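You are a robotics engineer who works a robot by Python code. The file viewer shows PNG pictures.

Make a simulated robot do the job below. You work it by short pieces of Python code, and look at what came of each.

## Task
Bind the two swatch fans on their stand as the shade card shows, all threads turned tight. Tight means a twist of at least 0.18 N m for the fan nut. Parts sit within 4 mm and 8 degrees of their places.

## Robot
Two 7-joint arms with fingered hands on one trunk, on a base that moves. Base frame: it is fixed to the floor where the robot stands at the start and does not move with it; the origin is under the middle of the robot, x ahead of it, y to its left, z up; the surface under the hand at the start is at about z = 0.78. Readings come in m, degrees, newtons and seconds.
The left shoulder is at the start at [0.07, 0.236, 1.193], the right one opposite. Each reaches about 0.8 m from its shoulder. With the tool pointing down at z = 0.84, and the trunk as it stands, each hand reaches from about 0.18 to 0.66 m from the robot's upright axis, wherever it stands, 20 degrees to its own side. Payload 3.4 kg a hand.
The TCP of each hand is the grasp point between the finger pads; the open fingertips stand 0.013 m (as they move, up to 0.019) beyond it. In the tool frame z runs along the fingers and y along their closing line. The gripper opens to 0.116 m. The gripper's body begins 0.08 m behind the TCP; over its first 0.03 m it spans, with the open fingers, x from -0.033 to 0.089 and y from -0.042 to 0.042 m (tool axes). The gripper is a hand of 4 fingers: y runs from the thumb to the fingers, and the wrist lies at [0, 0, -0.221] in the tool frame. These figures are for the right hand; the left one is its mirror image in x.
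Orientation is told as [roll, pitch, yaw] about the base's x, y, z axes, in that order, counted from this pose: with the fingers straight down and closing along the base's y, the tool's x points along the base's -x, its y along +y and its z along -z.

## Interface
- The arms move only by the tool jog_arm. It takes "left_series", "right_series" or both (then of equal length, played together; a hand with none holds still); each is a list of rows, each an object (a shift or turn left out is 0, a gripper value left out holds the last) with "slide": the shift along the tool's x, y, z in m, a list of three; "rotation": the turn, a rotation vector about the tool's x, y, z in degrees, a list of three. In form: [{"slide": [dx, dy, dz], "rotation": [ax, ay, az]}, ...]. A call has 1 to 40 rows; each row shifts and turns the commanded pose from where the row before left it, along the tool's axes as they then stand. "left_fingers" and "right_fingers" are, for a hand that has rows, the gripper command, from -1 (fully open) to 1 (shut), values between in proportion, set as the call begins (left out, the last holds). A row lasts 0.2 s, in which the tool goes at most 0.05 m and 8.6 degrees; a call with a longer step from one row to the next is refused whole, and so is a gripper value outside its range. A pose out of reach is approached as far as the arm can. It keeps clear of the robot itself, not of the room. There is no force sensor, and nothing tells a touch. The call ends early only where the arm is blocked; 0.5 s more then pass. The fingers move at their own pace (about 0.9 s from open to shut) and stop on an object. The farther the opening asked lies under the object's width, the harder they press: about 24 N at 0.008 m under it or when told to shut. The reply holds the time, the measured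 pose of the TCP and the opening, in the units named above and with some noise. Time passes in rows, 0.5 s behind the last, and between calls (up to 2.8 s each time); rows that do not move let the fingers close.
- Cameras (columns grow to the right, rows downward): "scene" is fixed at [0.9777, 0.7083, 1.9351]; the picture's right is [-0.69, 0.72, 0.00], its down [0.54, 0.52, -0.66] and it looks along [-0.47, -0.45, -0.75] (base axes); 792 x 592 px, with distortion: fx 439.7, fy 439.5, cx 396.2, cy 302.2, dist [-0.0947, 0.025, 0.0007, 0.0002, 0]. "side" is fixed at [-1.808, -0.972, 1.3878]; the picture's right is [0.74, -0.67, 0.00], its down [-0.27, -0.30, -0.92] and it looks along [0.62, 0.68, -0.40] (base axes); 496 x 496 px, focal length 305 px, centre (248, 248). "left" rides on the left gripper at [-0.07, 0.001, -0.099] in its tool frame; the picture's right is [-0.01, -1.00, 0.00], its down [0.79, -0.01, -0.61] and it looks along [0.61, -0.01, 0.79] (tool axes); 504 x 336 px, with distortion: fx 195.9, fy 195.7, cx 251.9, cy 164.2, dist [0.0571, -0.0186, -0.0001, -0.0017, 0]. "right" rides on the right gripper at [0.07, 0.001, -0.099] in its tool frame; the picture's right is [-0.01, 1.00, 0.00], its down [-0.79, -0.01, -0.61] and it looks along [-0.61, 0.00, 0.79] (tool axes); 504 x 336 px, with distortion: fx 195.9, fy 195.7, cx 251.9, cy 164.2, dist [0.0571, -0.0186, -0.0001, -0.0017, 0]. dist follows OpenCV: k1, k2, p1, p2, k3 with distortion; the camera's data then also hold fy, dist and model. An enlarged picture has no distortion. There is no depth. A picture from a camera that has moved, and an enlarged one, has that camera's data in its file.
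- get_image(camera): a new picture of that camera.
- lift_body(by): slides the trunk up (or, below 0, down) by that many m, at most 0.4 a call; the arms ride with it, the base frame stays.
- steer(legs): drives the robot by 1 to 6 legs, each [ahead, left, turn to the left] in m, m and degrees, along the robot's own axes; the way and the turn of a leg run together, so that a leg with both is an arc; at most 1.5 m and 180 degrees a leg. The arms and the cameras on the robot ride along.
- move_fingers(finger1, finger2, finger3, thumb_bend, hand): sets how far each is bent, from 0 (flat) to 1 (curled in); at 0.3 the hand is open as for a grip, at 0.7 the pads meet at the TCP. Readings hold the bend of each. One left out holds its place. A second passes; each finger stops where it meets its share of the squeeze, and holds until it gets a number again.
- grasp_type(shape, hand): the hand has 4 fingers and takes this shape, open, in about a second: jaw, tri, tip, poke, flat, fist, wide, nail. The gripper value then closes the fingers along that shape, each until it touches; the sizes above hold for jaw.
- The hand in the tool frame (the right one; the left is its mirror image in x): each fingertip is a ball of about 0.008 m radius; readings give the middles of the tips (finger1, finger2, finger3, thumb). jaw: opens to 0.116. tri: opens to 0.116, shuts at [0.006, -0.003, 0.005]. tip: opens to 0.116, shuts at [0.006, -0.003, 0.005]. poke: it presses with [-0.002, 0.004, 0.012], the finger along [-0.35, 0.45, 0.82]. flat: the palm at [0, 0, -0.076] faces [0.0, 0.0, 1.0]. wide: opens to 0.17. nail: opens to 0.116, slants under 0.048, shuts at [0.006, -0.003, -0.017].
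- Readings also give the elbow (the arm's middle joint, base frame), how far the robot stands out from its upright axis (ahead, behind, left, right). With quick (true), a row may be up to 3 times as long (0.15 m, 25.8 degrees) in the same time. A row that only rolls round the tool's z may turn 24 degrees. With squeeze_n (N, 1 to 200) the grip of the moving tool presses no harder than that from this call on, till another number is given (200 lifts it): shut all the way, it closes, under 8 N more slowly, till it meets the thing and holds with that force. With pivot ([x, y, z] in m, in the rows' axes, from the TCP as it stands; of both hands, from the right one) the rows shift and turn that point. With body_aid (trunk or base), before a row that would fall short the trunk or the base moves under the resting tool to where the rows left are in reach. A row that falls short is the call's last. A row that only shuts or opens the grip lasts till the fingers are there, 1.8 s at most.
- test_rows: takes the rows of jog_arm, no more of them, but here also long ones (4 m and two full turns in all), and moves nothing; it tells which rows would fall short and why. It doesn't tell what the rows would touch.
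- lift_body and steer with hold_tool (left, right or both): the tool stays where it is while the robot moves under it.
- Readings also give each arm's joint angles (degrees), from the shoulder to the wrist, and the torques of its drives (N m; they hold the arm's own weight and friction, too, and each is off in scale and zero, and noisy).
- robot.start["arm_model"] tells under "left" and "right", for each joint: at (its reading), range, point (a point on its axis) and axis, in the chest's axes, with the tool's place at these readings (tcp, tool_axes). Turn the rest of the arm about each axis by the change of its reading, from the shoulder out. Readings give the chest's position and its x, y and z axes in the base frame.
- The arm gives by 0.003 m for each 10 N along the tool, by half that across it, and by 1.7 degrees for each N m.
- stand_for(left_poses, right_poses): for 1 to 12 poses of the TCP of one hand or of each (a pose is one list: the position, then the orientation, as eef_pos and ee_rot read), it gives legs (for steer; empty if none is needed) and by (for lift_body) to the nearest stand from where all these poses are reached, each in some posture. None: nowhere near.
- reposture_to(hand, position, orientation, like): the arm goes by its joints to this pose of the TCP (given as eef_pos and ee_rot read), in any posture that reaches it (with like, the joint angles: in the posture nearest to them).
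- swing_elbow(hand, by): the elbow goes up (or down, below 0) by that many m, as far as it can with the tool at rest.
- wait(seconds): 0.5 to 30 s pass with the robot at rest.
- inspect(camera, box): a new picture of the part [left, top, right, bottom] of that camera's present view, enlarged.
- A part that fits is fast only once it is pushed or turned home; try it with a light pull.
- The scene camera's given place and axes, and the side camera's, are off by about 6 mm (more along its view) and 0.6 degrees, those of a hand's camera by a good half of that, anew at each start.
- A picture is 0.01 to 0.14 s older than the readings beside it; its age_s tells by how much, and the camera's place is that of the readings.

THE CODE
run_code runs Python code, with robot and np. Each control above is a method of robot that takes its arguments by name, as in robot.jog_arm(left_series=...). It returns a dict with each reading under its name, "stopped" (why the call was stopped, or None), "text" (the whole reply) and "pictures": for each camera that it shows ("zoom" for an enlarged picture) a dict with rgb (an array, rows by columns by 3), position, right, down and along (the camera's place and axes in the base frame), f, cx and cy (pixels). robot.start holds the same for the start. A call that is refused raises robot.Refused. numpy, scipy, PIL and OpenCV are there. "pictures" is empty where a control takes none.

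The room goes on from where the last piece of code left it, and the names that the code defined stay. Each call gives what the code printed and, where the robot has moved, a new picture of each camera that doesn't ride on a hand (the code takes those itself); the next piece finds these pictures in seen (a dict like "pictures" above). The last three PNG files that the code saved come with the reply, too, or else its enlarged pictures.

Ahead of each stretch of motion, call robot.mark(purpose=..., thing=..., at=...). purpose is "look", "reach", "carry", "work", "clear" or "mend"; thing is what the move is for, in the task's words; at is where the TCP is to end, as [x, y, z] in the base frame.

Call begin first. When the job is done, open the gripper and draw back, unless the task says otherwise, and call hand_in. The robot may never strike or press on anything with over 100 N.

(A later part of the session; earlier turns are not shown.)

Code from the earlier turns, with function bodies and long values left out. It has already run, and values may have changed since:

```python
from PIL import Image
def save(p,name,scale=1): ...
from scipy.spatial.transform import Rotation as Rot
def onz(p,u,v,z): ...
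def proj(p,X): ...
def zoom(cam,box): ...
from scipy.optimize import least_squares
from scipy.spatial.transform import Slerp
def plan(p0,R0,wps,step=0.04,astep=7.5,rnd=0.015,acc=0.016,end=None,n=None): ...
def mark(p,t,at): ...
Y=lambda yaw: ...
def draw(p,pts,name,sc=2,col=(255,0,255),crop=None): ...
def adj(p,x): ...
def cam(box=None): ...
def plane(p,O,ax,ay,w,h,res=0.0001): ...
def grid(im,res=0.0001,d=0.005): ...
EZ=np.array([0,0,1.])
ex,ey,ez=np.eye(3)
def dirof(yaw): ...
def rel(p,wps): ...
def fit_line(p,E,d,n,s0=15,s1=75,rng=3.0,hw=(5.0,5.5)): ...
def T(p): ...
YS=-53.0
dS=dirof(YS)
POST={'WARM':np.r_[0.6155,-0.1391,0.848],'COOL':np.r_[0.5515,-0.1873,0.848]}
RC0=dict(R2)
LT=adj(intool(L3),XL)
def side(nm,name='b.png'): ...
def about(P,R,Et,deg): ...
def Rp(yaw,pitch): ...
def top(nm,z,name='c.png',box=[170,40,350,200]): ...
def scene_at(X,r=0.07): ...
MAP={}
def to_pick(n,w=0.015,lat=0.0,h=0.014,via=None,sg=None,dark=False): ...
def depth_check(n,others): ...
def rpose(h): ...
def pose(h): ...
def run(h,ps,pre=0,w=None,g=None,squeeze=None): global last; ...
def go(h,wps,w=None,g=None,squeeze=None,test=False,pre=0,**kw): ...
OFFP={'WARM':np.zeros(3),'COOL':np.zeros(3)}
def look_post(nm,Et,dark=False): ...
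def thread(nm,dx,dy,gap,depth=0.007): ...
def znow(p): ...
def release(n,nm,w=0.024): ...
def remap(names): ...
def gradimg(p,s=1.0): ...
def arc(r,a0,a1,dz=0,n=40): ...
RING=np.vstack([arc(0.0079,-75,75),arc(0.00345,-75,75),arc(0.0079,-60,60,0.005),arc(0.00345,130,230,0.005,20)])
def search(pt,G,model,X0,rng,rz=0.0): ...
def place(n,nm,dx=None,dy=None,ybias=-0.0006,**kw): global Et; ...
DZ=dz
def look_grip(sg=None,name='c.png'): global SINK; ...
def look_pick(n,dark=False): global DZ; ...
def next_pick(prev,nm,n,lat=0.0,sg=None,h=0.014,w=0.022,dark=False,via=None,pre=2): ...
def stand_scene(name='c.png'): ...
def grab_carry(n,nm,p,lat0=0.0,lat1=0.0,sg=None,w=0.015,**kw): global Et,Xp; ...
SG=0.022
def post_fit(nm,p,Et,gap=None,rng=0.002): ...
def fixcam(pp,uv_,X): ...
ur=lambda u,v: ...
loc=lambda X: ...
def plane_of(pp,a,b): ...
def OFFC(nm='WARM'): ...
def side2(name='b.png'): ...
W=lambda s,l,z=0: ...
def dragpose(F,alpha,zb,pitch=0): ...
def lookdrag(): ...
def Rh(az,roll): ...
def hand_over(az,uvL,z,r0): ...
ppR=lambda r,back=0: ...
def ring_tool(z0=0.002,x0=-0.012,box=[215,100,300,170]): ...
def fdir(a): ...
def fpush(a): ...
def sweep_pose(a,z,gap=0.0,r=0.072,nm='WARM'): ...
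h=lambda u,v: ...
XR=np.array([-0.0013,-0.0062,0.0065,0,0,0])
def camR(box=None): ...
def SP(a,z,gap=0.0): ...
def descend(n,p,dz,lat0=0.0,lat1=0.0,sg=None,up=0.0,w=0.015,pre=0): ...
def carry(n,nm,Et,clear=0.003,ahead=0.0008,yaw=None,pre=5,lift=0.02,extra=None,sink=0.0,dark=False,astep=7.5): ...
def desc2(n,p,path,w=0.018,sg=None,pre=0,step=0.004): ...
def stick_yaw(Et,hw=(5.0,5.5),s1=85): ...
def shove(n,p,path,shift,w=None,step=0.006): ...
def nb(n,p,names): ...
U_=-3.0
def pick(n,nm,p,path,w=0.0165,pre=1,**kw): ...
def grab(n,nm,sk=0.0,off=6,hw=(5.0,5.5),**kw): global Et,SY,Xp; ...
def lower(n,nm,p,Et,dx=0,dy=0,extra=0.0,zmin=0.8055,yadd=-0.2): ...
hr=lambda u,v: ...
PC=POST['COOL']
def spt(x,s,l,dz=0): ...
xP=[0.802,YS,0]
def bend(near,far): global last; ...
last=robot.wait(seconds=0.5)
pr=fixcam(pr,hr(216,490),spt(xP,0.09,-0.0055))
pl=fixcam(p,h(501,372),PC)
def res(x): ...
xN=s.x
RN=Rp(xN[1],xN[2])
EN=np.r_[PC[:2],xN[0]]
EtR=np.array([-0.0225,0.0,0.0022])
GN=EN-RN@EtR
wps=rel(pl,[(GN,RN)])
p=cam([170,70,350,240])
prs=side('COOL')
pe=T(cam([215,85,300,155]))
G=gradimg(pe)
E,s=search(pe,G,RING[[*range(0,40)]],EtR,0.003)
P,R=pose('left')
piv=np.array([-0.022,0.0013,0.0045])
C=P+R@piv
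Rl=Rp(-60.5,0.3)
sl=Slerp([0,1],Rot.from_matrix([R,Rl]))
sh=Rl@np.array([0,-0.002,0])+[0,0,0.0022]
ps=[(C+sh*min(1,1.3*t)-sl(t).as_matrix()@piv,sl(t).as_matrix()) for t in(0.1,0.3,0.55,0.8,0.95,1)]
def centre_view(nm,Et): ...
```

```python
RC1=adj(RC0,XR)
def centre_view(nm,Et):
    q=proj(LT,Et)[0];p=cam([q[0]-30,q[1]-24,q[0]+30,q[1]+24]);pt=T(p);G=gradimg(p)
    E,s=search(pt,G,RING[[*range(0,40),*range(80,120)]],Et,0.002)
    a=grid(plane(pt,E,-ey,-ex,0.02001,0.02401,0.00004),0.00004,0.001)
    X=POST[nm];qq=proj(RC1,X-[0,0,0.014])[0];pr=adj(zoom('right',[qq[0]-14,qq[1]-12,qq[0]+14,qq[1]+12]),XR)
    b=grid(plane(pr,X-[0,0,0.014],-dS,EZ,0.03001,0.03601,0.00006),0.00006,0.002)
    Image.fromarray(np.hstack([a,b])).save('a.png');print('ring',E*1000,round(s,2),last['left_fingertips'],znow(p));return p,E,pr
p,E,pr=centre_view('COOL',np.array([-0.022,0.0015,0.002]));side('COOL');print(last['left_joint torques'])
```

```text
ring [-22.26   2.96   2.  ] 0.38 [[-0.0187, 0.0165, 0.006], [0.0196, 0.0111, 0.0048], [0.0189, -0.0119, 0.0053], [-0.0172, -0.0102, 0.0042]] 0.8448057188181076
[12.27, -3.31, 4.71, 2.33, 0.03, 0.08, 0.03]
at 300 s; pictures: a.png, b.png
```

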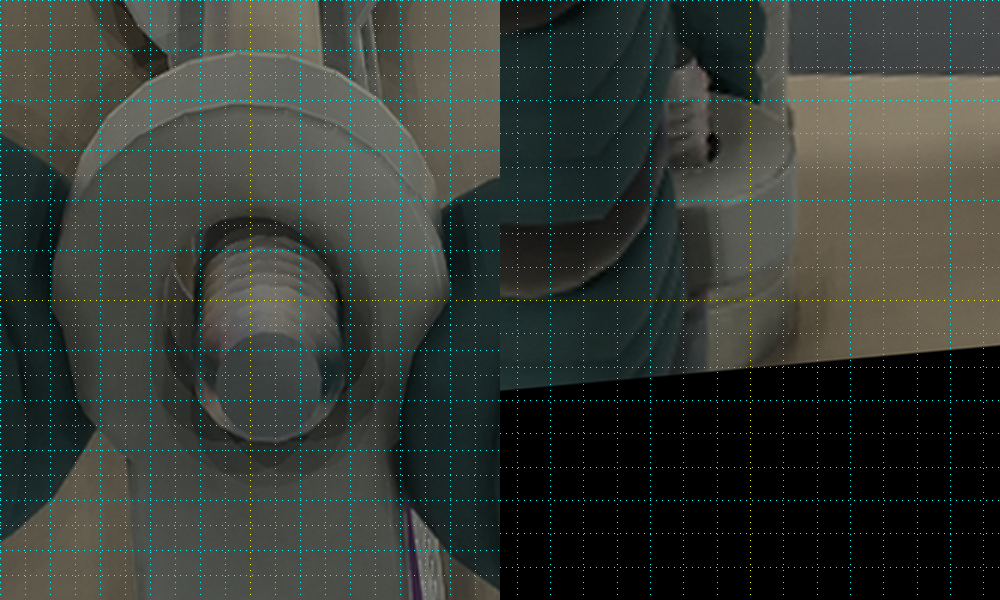

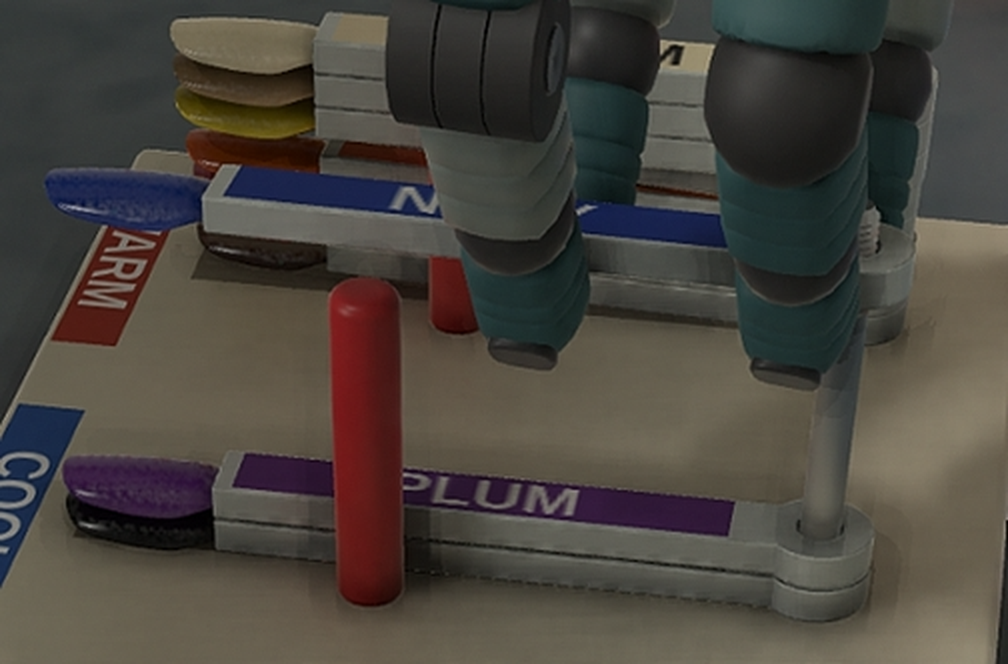

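```python
P,R=pose('left');Pn,Rn=about(P+R@np.array([0,-0.0011,0])+[0,0,-0.0006],R,E,-2.0)
run('left',[(Pn,Rn)])
p,E,pr=centre_view('COOL',E);side('COOL');SY=stick_yaw(E)
```

```text
t 301.0 left [0.5398, -0.1682, 0.8448] [0.3, 0.0, -62.6] w 0.011 q [62.2, -3.4, -80.4, 73.2, -120.0, 91.9, -51.1] stop None
   reading-cmd mm [ 0.4 -0.5  0.7] rows 1
ring [-22.25   3.01   2.  ] 0.38 [[-0.0187, 0.0165, 0.006], [0.0196, 0.0111, 0.0048], [0.0189, -0.0119, 0.0053], [-0.0172, -0.0102, 0.0042]] 0.8441076967436928
stick yaw in hand 0.82 off 1.8 0.32
at 301 s; pictures: scene, side, a.png, b.png, c.png
```

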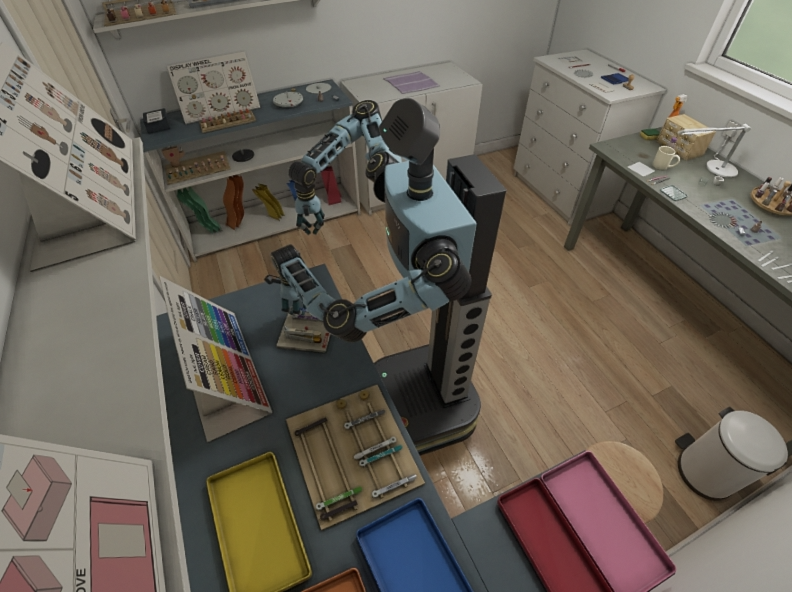

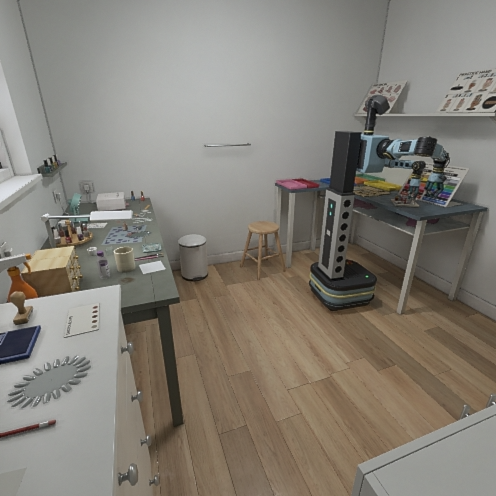

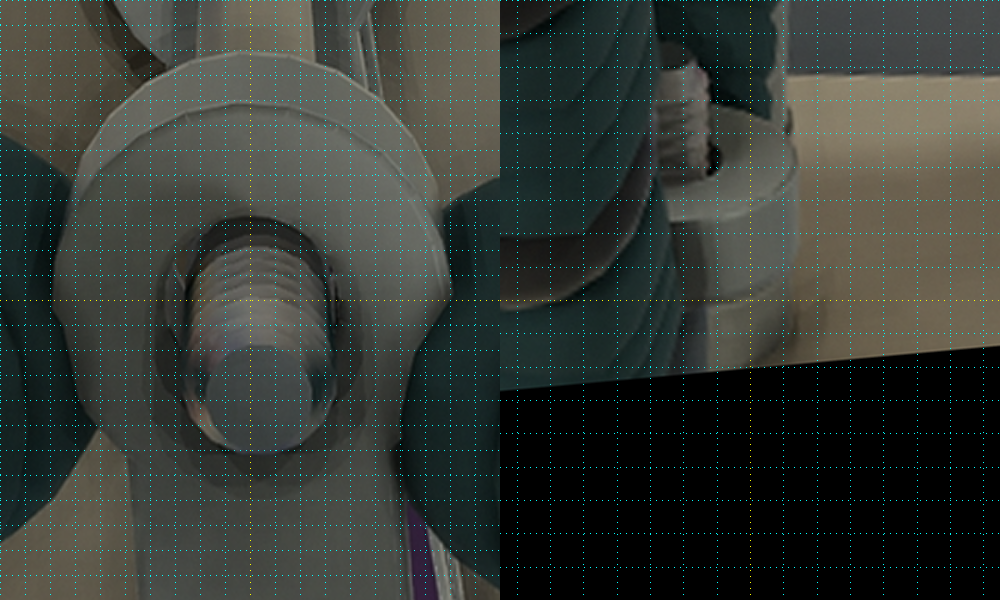

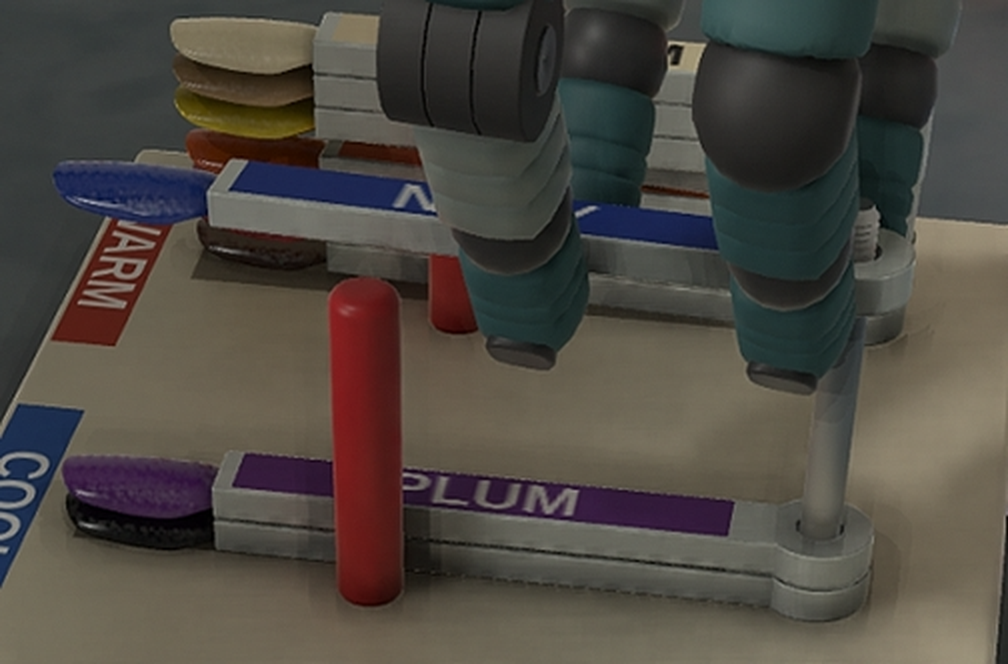

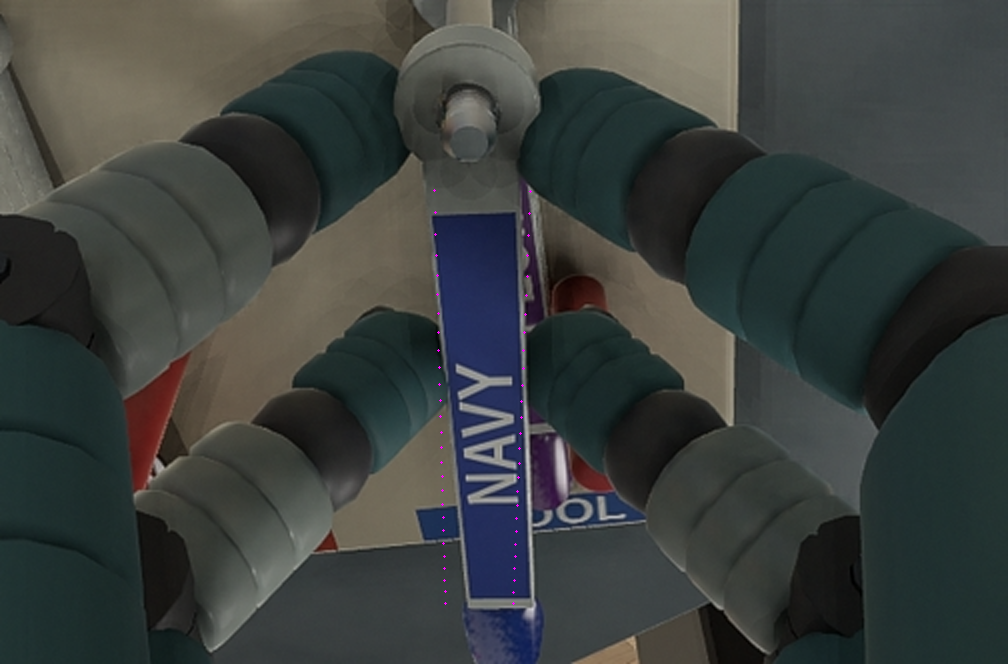

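```python
P,R=pose('left');Q=P+R@np.array([0.0003,0,0])
run('left',[(Q+[0,0,-z],R) for z in(0.001,0.003,0.005,0.007)])
p,E2,pr=centre_view('COOL',E);side('COOL')
```

```text
t 302.1 left [0.5387, -0.1681, 0.838] [0.3, 0.0, -62.6] w 0.011 q [61.8, -3.5, -80.9, 72.5, -120.4, 91.1, -51.3] stop None
   reading-cmd mm [-0.6 -0.6  0.9] rows 4
ring [-22.28   2.94   2.  ] 0.4 [[-0.0187, 0.0165, 0.006], [0.0196, 0.0111, 0.0048], [0.0189, -0.0119, 0.0053], [-0.0172, -0.0102, 0.0042]] 0.837887077125835
at 302 s; pictures: scene, side, a.png, b.png
```

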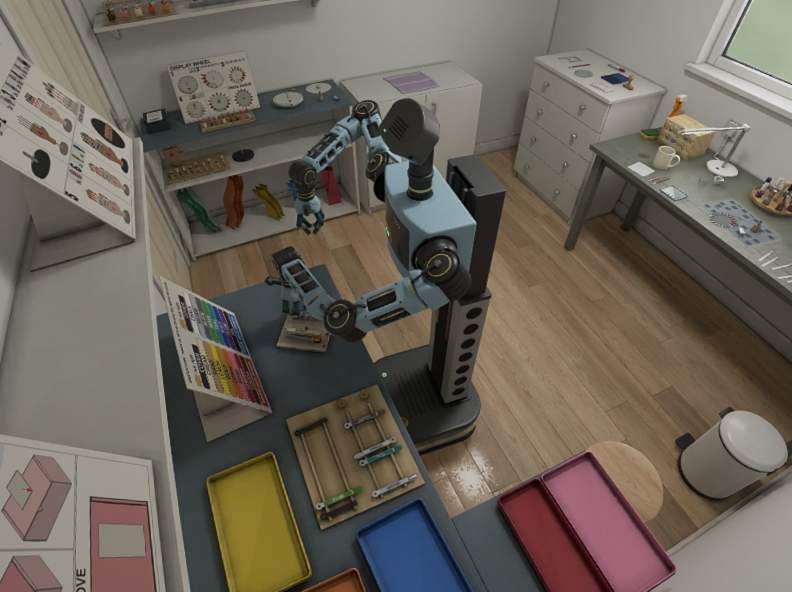

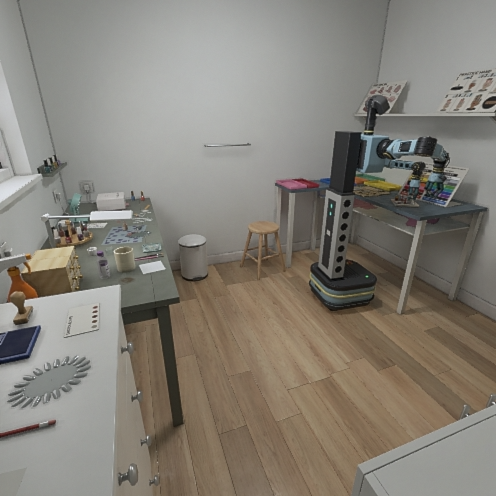

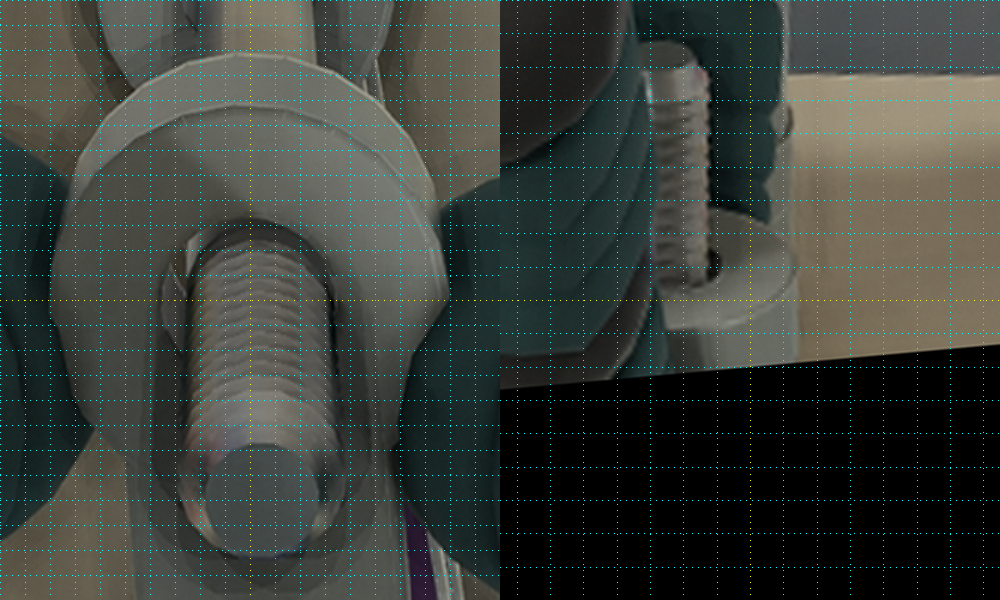

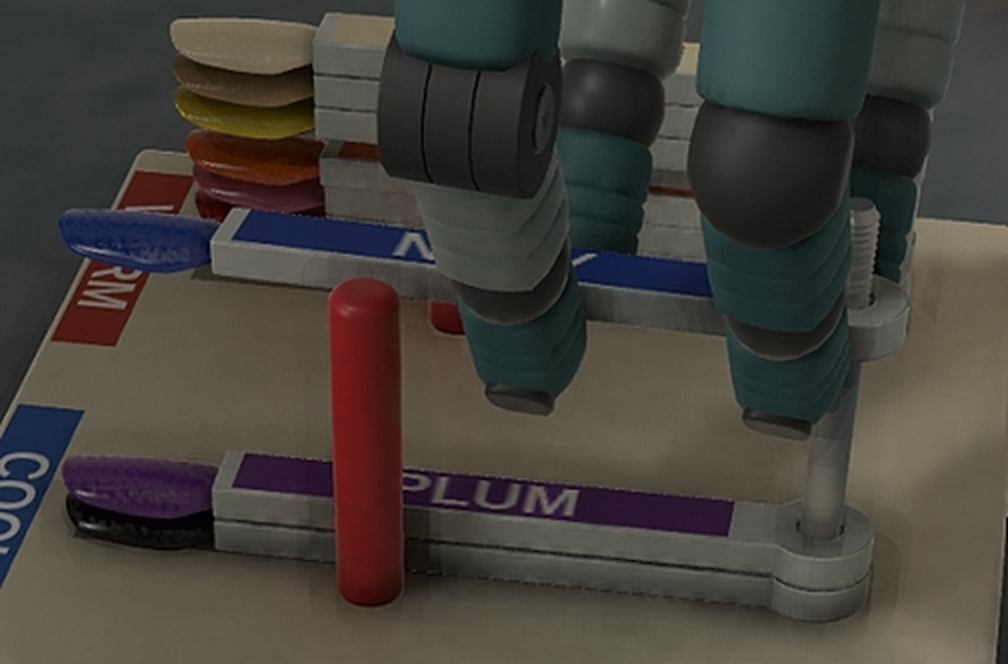

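```python
def stick_yaw(Et,hw=(5.0,5.5),s1=85,rng=3.0):
    pl=T(cam([205,105,315,235]));o,a,sc=fit_line(pl,Et,ex,-ez,s0=14,s1=s1,hw=hw,rng=rng)
    d=np.cos(a)*ex+np.sin(a)*np.cross(-ez,ex);l=np.cross(-ez,ex)
    pts=np.array([Et+o*l+s*d+k*0.0055*l for s in np.arange(0.01,0.09,0.003) for k in(-1,1)])
    draw(pl,proj(pl,pts),'c.png');print('stick yaw in hand',round(np.degrees(a),2),'off',round(o*1000,2),round(sc,2));return np.degrees(a)
SY=stick_yaw(E2,rng=6.4);assert 3.5<SY<5.5
keep=OFFP['COOL'].copy();Et=E2
p=lower('NAVY','COOL',p,Et,dy=-0.0003,extra=0.0005);OFFP['COOL']=keep
```

```text
stick yaw in hand 4.3 off -0.05 0.72
cmd offset at post [0.573  1.5915]
t 303.6 left [0.5362, -0.169, 0.8144] [-0.1, -0.4, -57.9] w 0.0111 q [59.5, -4.3, -82.1, 69.8, -122.1, 87.9, -47.9] stop None
   reading-cmd mm [-1.3 -0.2  1.2] rows 5
z 0.8135309297655384 want 0.814 [[-0.018, 0.0169, 0.0057], [0.0196, 0.0111, 0.0048], [0.0189, -0.0119, 0.0053], [-0.0172, -0.0102, 0.0042]]
at 304 s; pictures: scene, side, c.png, b.png, a.png
```

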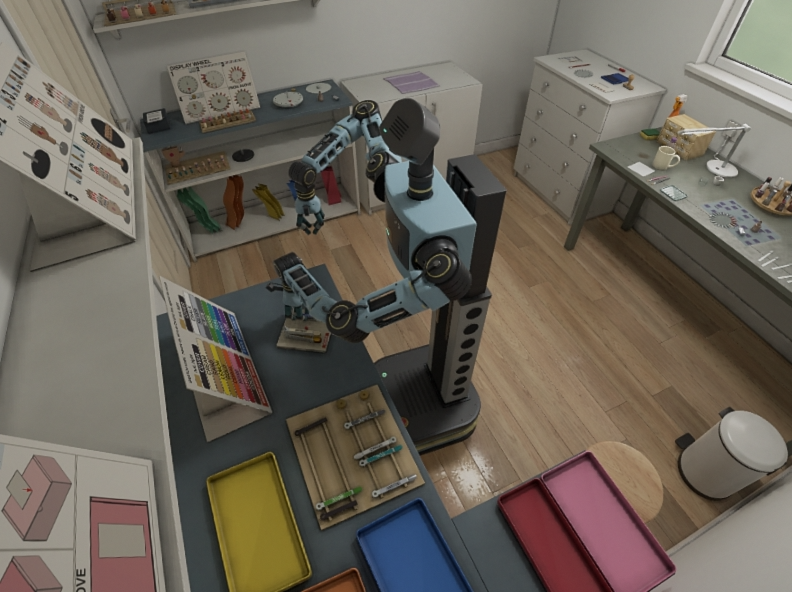

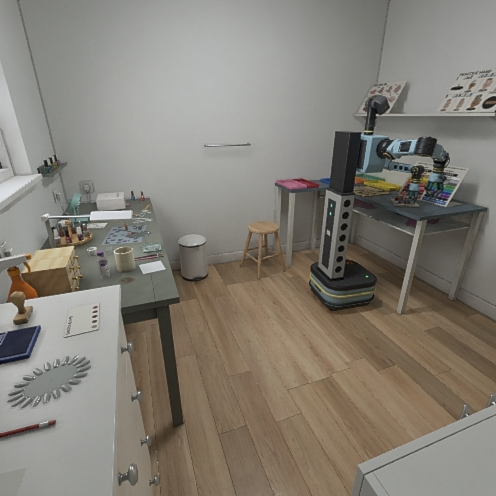

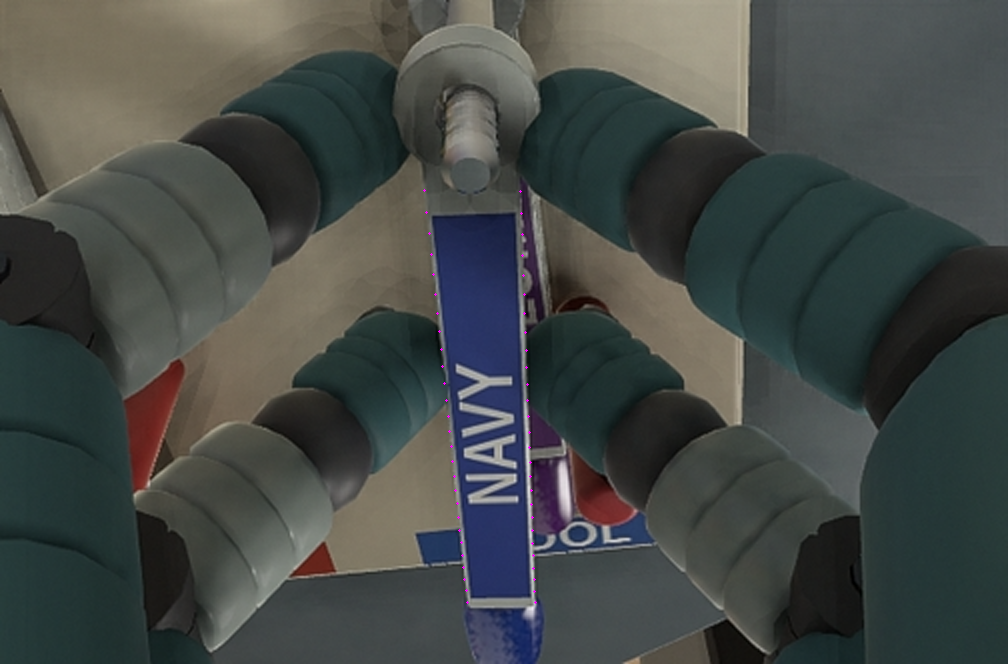

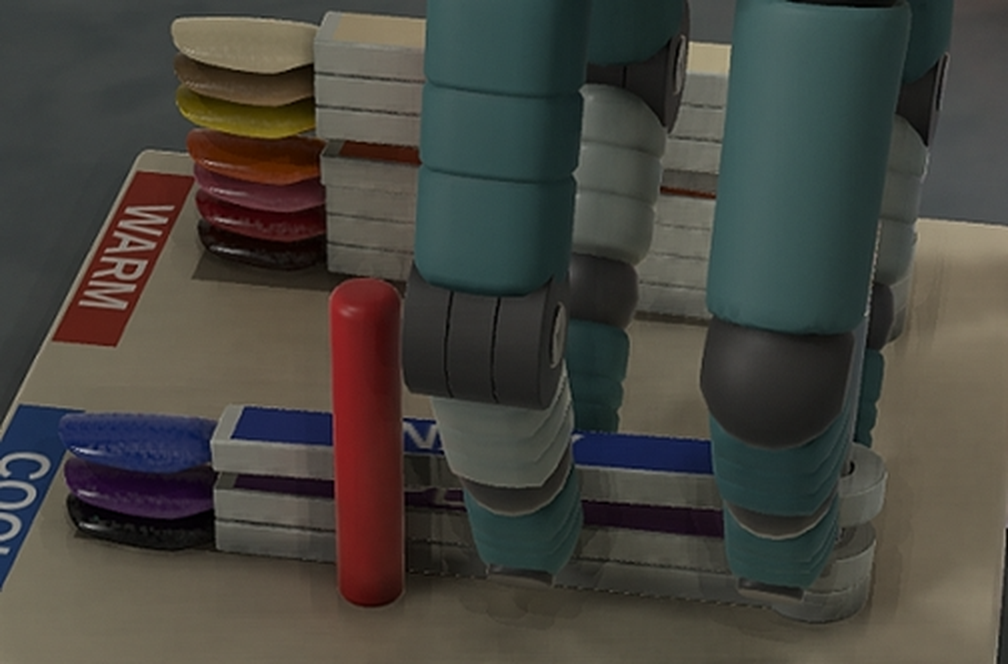

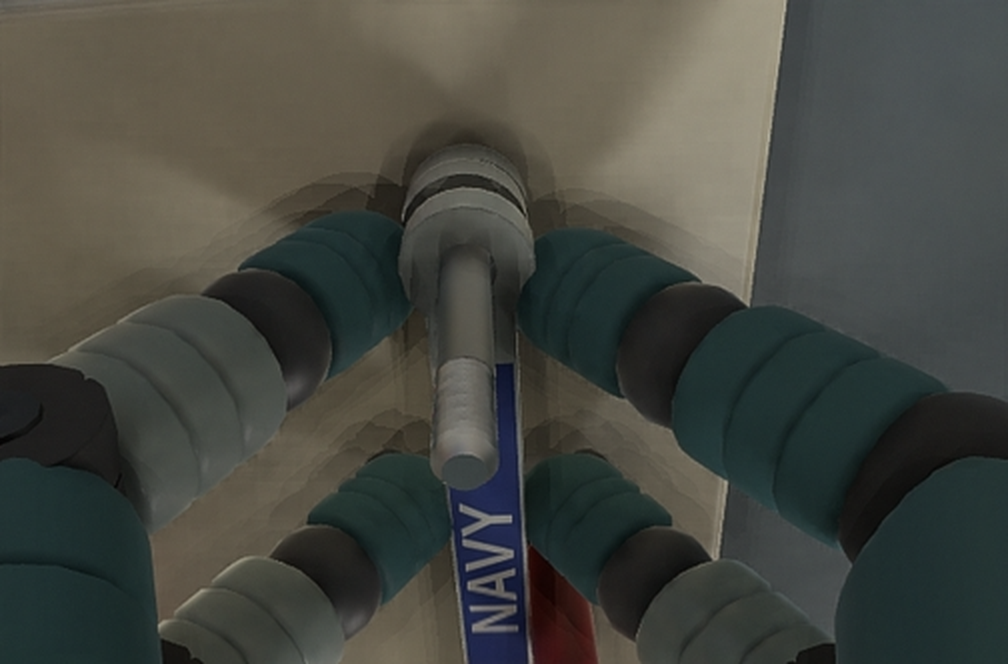

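```python
p=next_pick('NAVY','COOL','TEAL',lat=0.0095,sg=0.047,w=0.026,pre=2,h=0.012)
E,yaw=MAP['TEAL'];pz=cam();Image.fromarray(grid(plane(pz,E+0.04*dirof(yaw),-Y(yaw)[:,1],-dirof(yaw),0.1,0.13,0.0002),0.0002,0.005)).save('a.png')
```

```text
t 309.2 left [0.6948, 0.3638, 0.8192] [0.3, 0.0, -22.4] w 0.0249 q [35.3, 98.5, -69.2, 115.2, -98.8, 56.8, -64.0] stop None
   reading-cmd mm [ 0.1 -0.4  3.2] rows 18
eye in tool [-47.554   -8.9072  17.8265] ri,ro 3.45 7.81 0.03 DZ mm 1.7 by reading 2.4 yaw -22.25 off -0.16 0.7
at 309 s; pictures: scene, side, b.png, c.png, a.png
```

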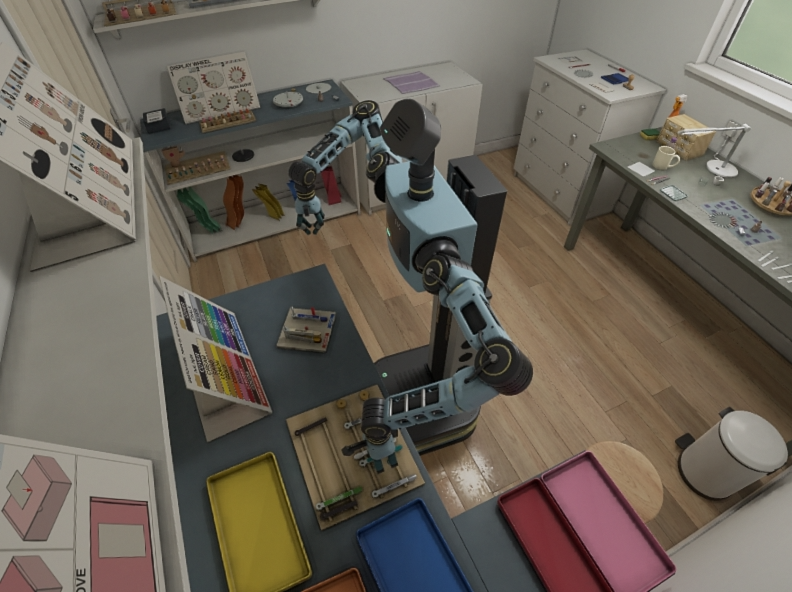

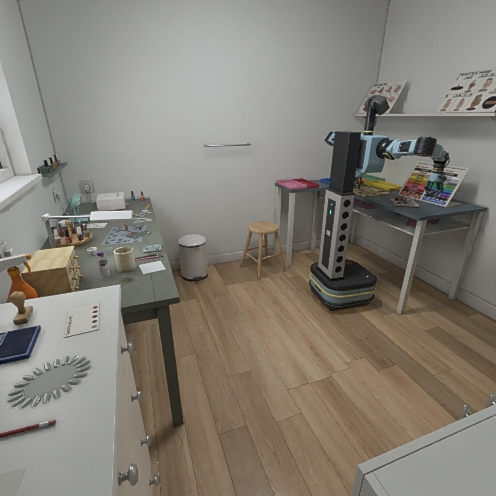

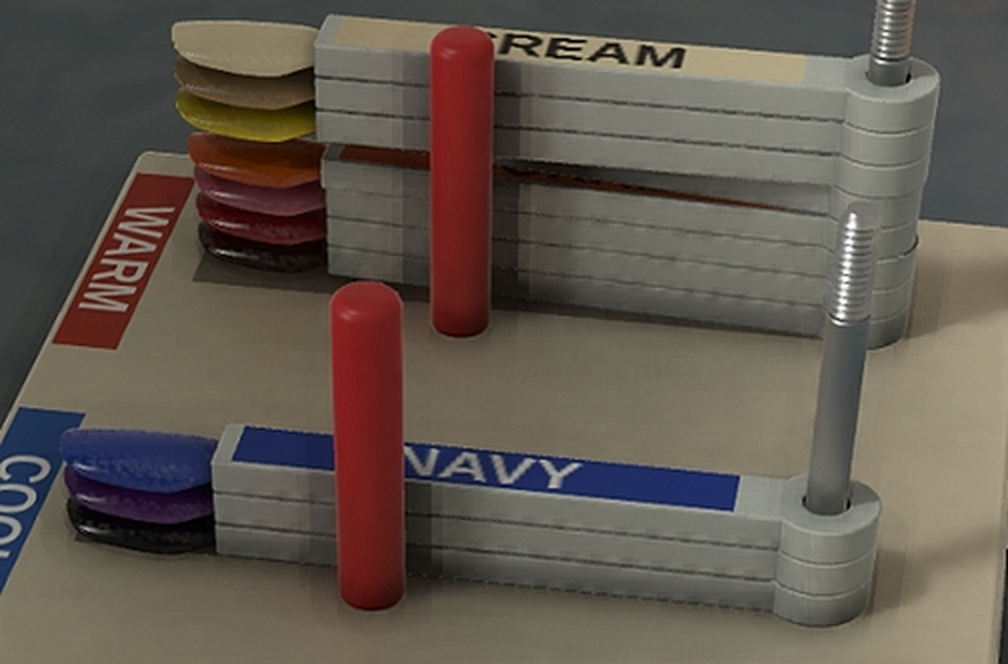

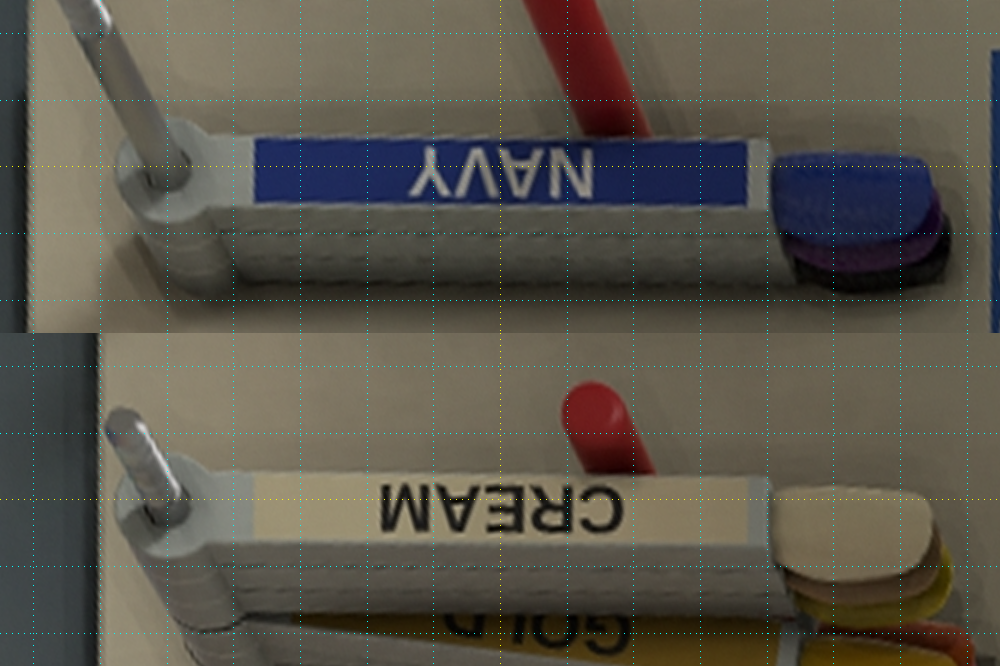

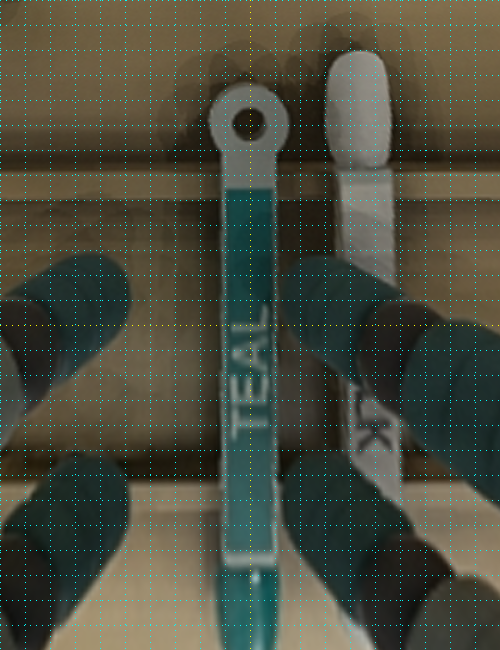

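```python
p=shove('TEAL',p,[(25,10,8),(25,10,5.4),(25,12.5,5.0),(25,23.5,4.8),(24,21,7.5),(18,17,10),(8,15,10.5),(0,14.3,10.5)],14.3,step=0.008)
```

```text
t 311.9 left [0.7206, 0.359, 0.8143] [-0.2, 0.2, -22.3] w 0.0249 q [35.9, 93.5, -67.0, 108.8, -97.8, 59.9, -66.5] stop None
   reading-cmd mm [ 0.6 -0.6  2.5] rows 11
eye in tool [-21.9591  -1.6607  14.0202] ri,ro 3.52 7.88 0.05 DZ mm 0.3 by reading 1.2 yaw -21.44 off -0.06 0.77
at 312 s; pictures: scene, side, a.png
```

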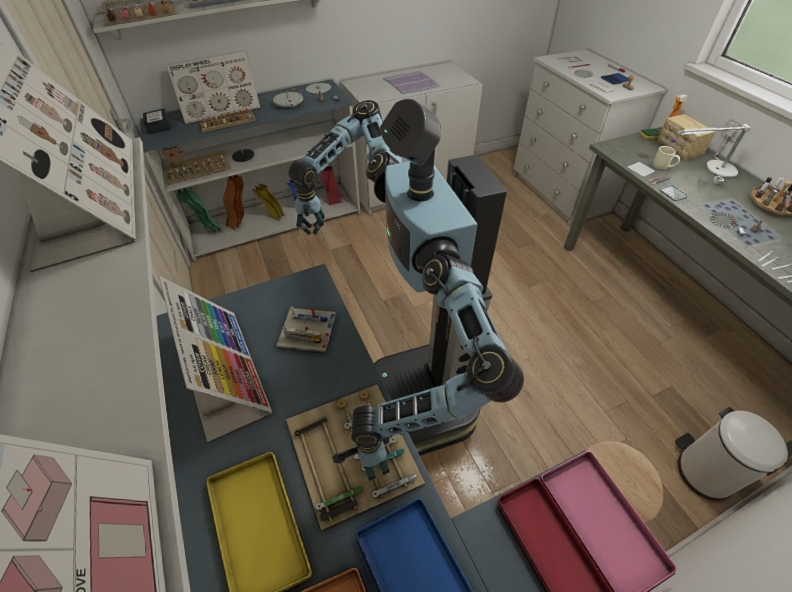

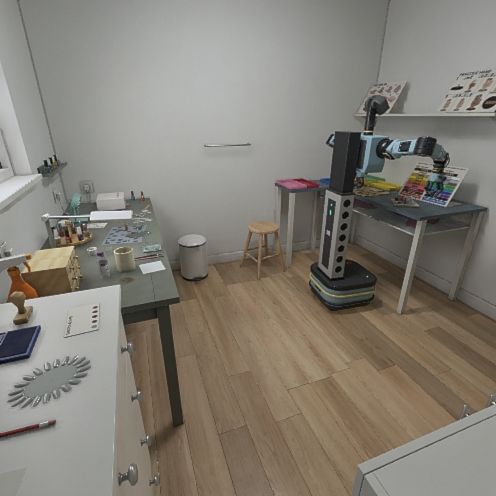

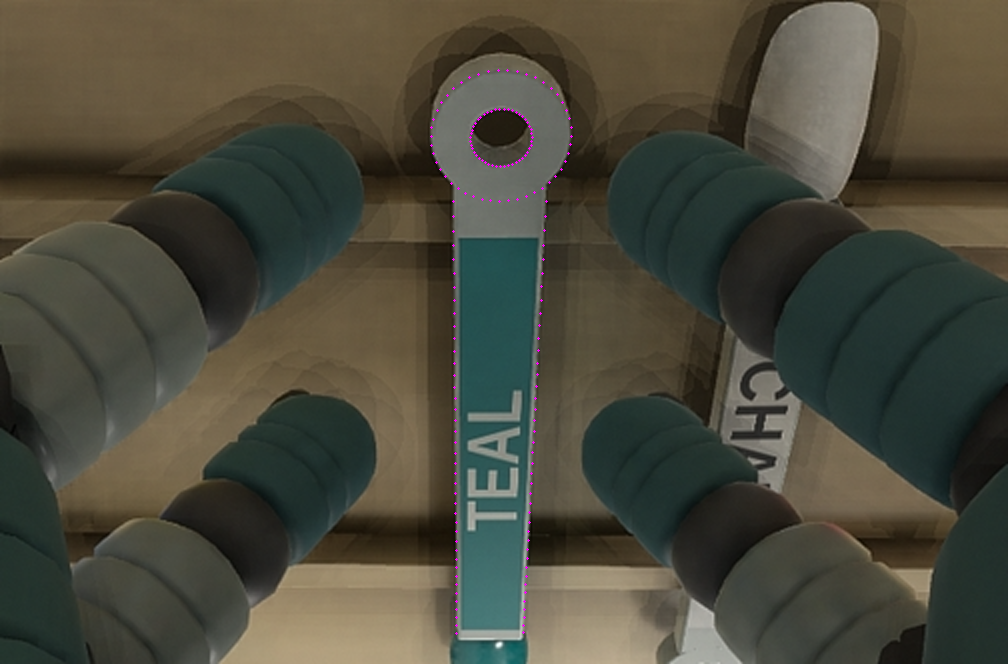

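```python
BEND=0.693
def desc2(n,p,path,w=0.018,sg=None,pre=0,step=0.004,look=True):
    E,yaw=MAP[n];sg=SG if sg is None else sg
    E=onz(p,*proj(p,E)[0],E[2]-DZ);R=Y(yaw);ly=R[:,1]
    G=E+sg*dirof(yaw)+[0,0,0.005]+0.00015*ly
    wps=[(G+(s*dirof(yaw)+l*ly+h_*EZ)/1000,R) for s,l,h_ in path]
    mark('reach',n+' swatch stick',wps[-1][0])
    go('left',rel(p,wps),step=step,acc=0.006,rnd=0.0005,w=w,pre=pre,squeeze=12)
    if look:
        r=look_grip(sg,'c.png');print(last['left_joint torques']);return r
def carry(n,nm,Et,clear=0.003,ahead=0.0008,yaw=None,pre=1,lift=0.02,extra=None,sink=0.0,astep=7.5):
    P,R=pose('left');Rg=Y(YS-1.5 if yaw is None else yaw);P=P-[0,0,sink]
    H=POST[nm]+[0,0,0.005+clear]-ahead*dS-Rg@Et+OFFP[nm];zc=H[2]+0.02
    a=P+[0,0,lift];b=P+(H-P)*0.3;b[2]=zc;c=H.copy();c[2]=zc-0.002
    mark('carry',n+' swatch stick',H)
    ps=[(P,R)]*pre+plan(P,R,[(a,None)]+(extra or [(b,Slerp([0,1],Rot.from_matrix([R,Rg]))(0.3).as_matrix())])+[(c,Rg)],step=0.046,acc=0.014,end=0.012,rnd=0.008,astep=astep)
    ps+=[(c+(H-c)*t,Rg) for t in(0.35,0.75,1.0)]
    run('left',ps)
    return look_post(nm,Et)
def close4():
    bend(BEND,BEND);f=np.array(last['left_fingertips']);return (f[1,1]-f[2,1])/2
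def pick(n,nm,p,path,w=0.0165,pre=1,**kw):
    p,E=desc2(n,p,path,w=w,pre=pre,step=0.0035)
    assert -0.0032<SINK<-0.0014 and abs(E[1])<0.0025 and -0.0245<E[0]<-0.019,'check the grip'
    hw_=close4();p=cam([170,70,350,240]);save(p,'a.png',2)
    assert 0.0098<hw_<0.0126,'check the closing'
    return grab(n,nm,**kw)
p=pick('TEAL','COOL',p,[(0,0,6),(0,0.3,2),(0,0.5,U_)],w=0.017,pre=0,lift=0.028,off=5)
```

```text
t 313.1 left [0.7205, 0.3574, 0.8012] [-0.1, 0.4, -21.3] w 0.0185 q [35.1, 92.0, -67.6, 107.8, -99.0, 58.8, -65.0] stop None
   reading-cmd mm [ 1.4 -1.   2.2] rows 4
grip: eye in tool [-21.0679  -0.0489   5.    ] 3.59 8.04 0.03 too high by mm -2.4 -3.5 [[-0.0189, 0.0162, 0.0046], [0.0182, 0.0174, 0.0046], [0.0192, -0.0159, 0.005], [-0.0197, -0.017, 0.0036]]
[3.94, 8.16, 3.88, -0.42, 0.04, 0.05, 0.0]
[0.64, 0.67, 0.69, 0.73] [[-0.0196, 0.0155, 0.0065], [0.019, 0.0108, 0.0063], [0.0193, -0.0093, 0.0054], [-0.019, -0.0063, 0.0033]] 0.0073
t 319.1 left [0.5357, -0.1666, 0.859] [-0.1, 0.3, -58.1] w 0.0089 q [63.1, -2.9, -79.2, 75.1, -118.9, 93.8, -46.1] stop None
   reading-cmd mm [-2.8 -2.8  1.2] rows 20
post in tool (by readings) [-26.1802   1.855    9.5119] eye [-26.    0.    1.8] [ -0.1227   0.3153 -58.1541] [[-0.0194, 0.0155, 0.006], [0.019, 0.0108, 0.0063], [0.0193, -0.0093, 0.0054], [-0.0196, -0.0087, 0.0044]]
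ring [-25.24   1.66   1.8 ] post [-23.76     1.44    10.0673] delta [ 1.48 -0.22] gap 3.3 0.41 0.46
stick yaw in hand 0.9 off 0.48 0.63
at 319 s; pictures: scene, side, b.png, a.png, c.png
```

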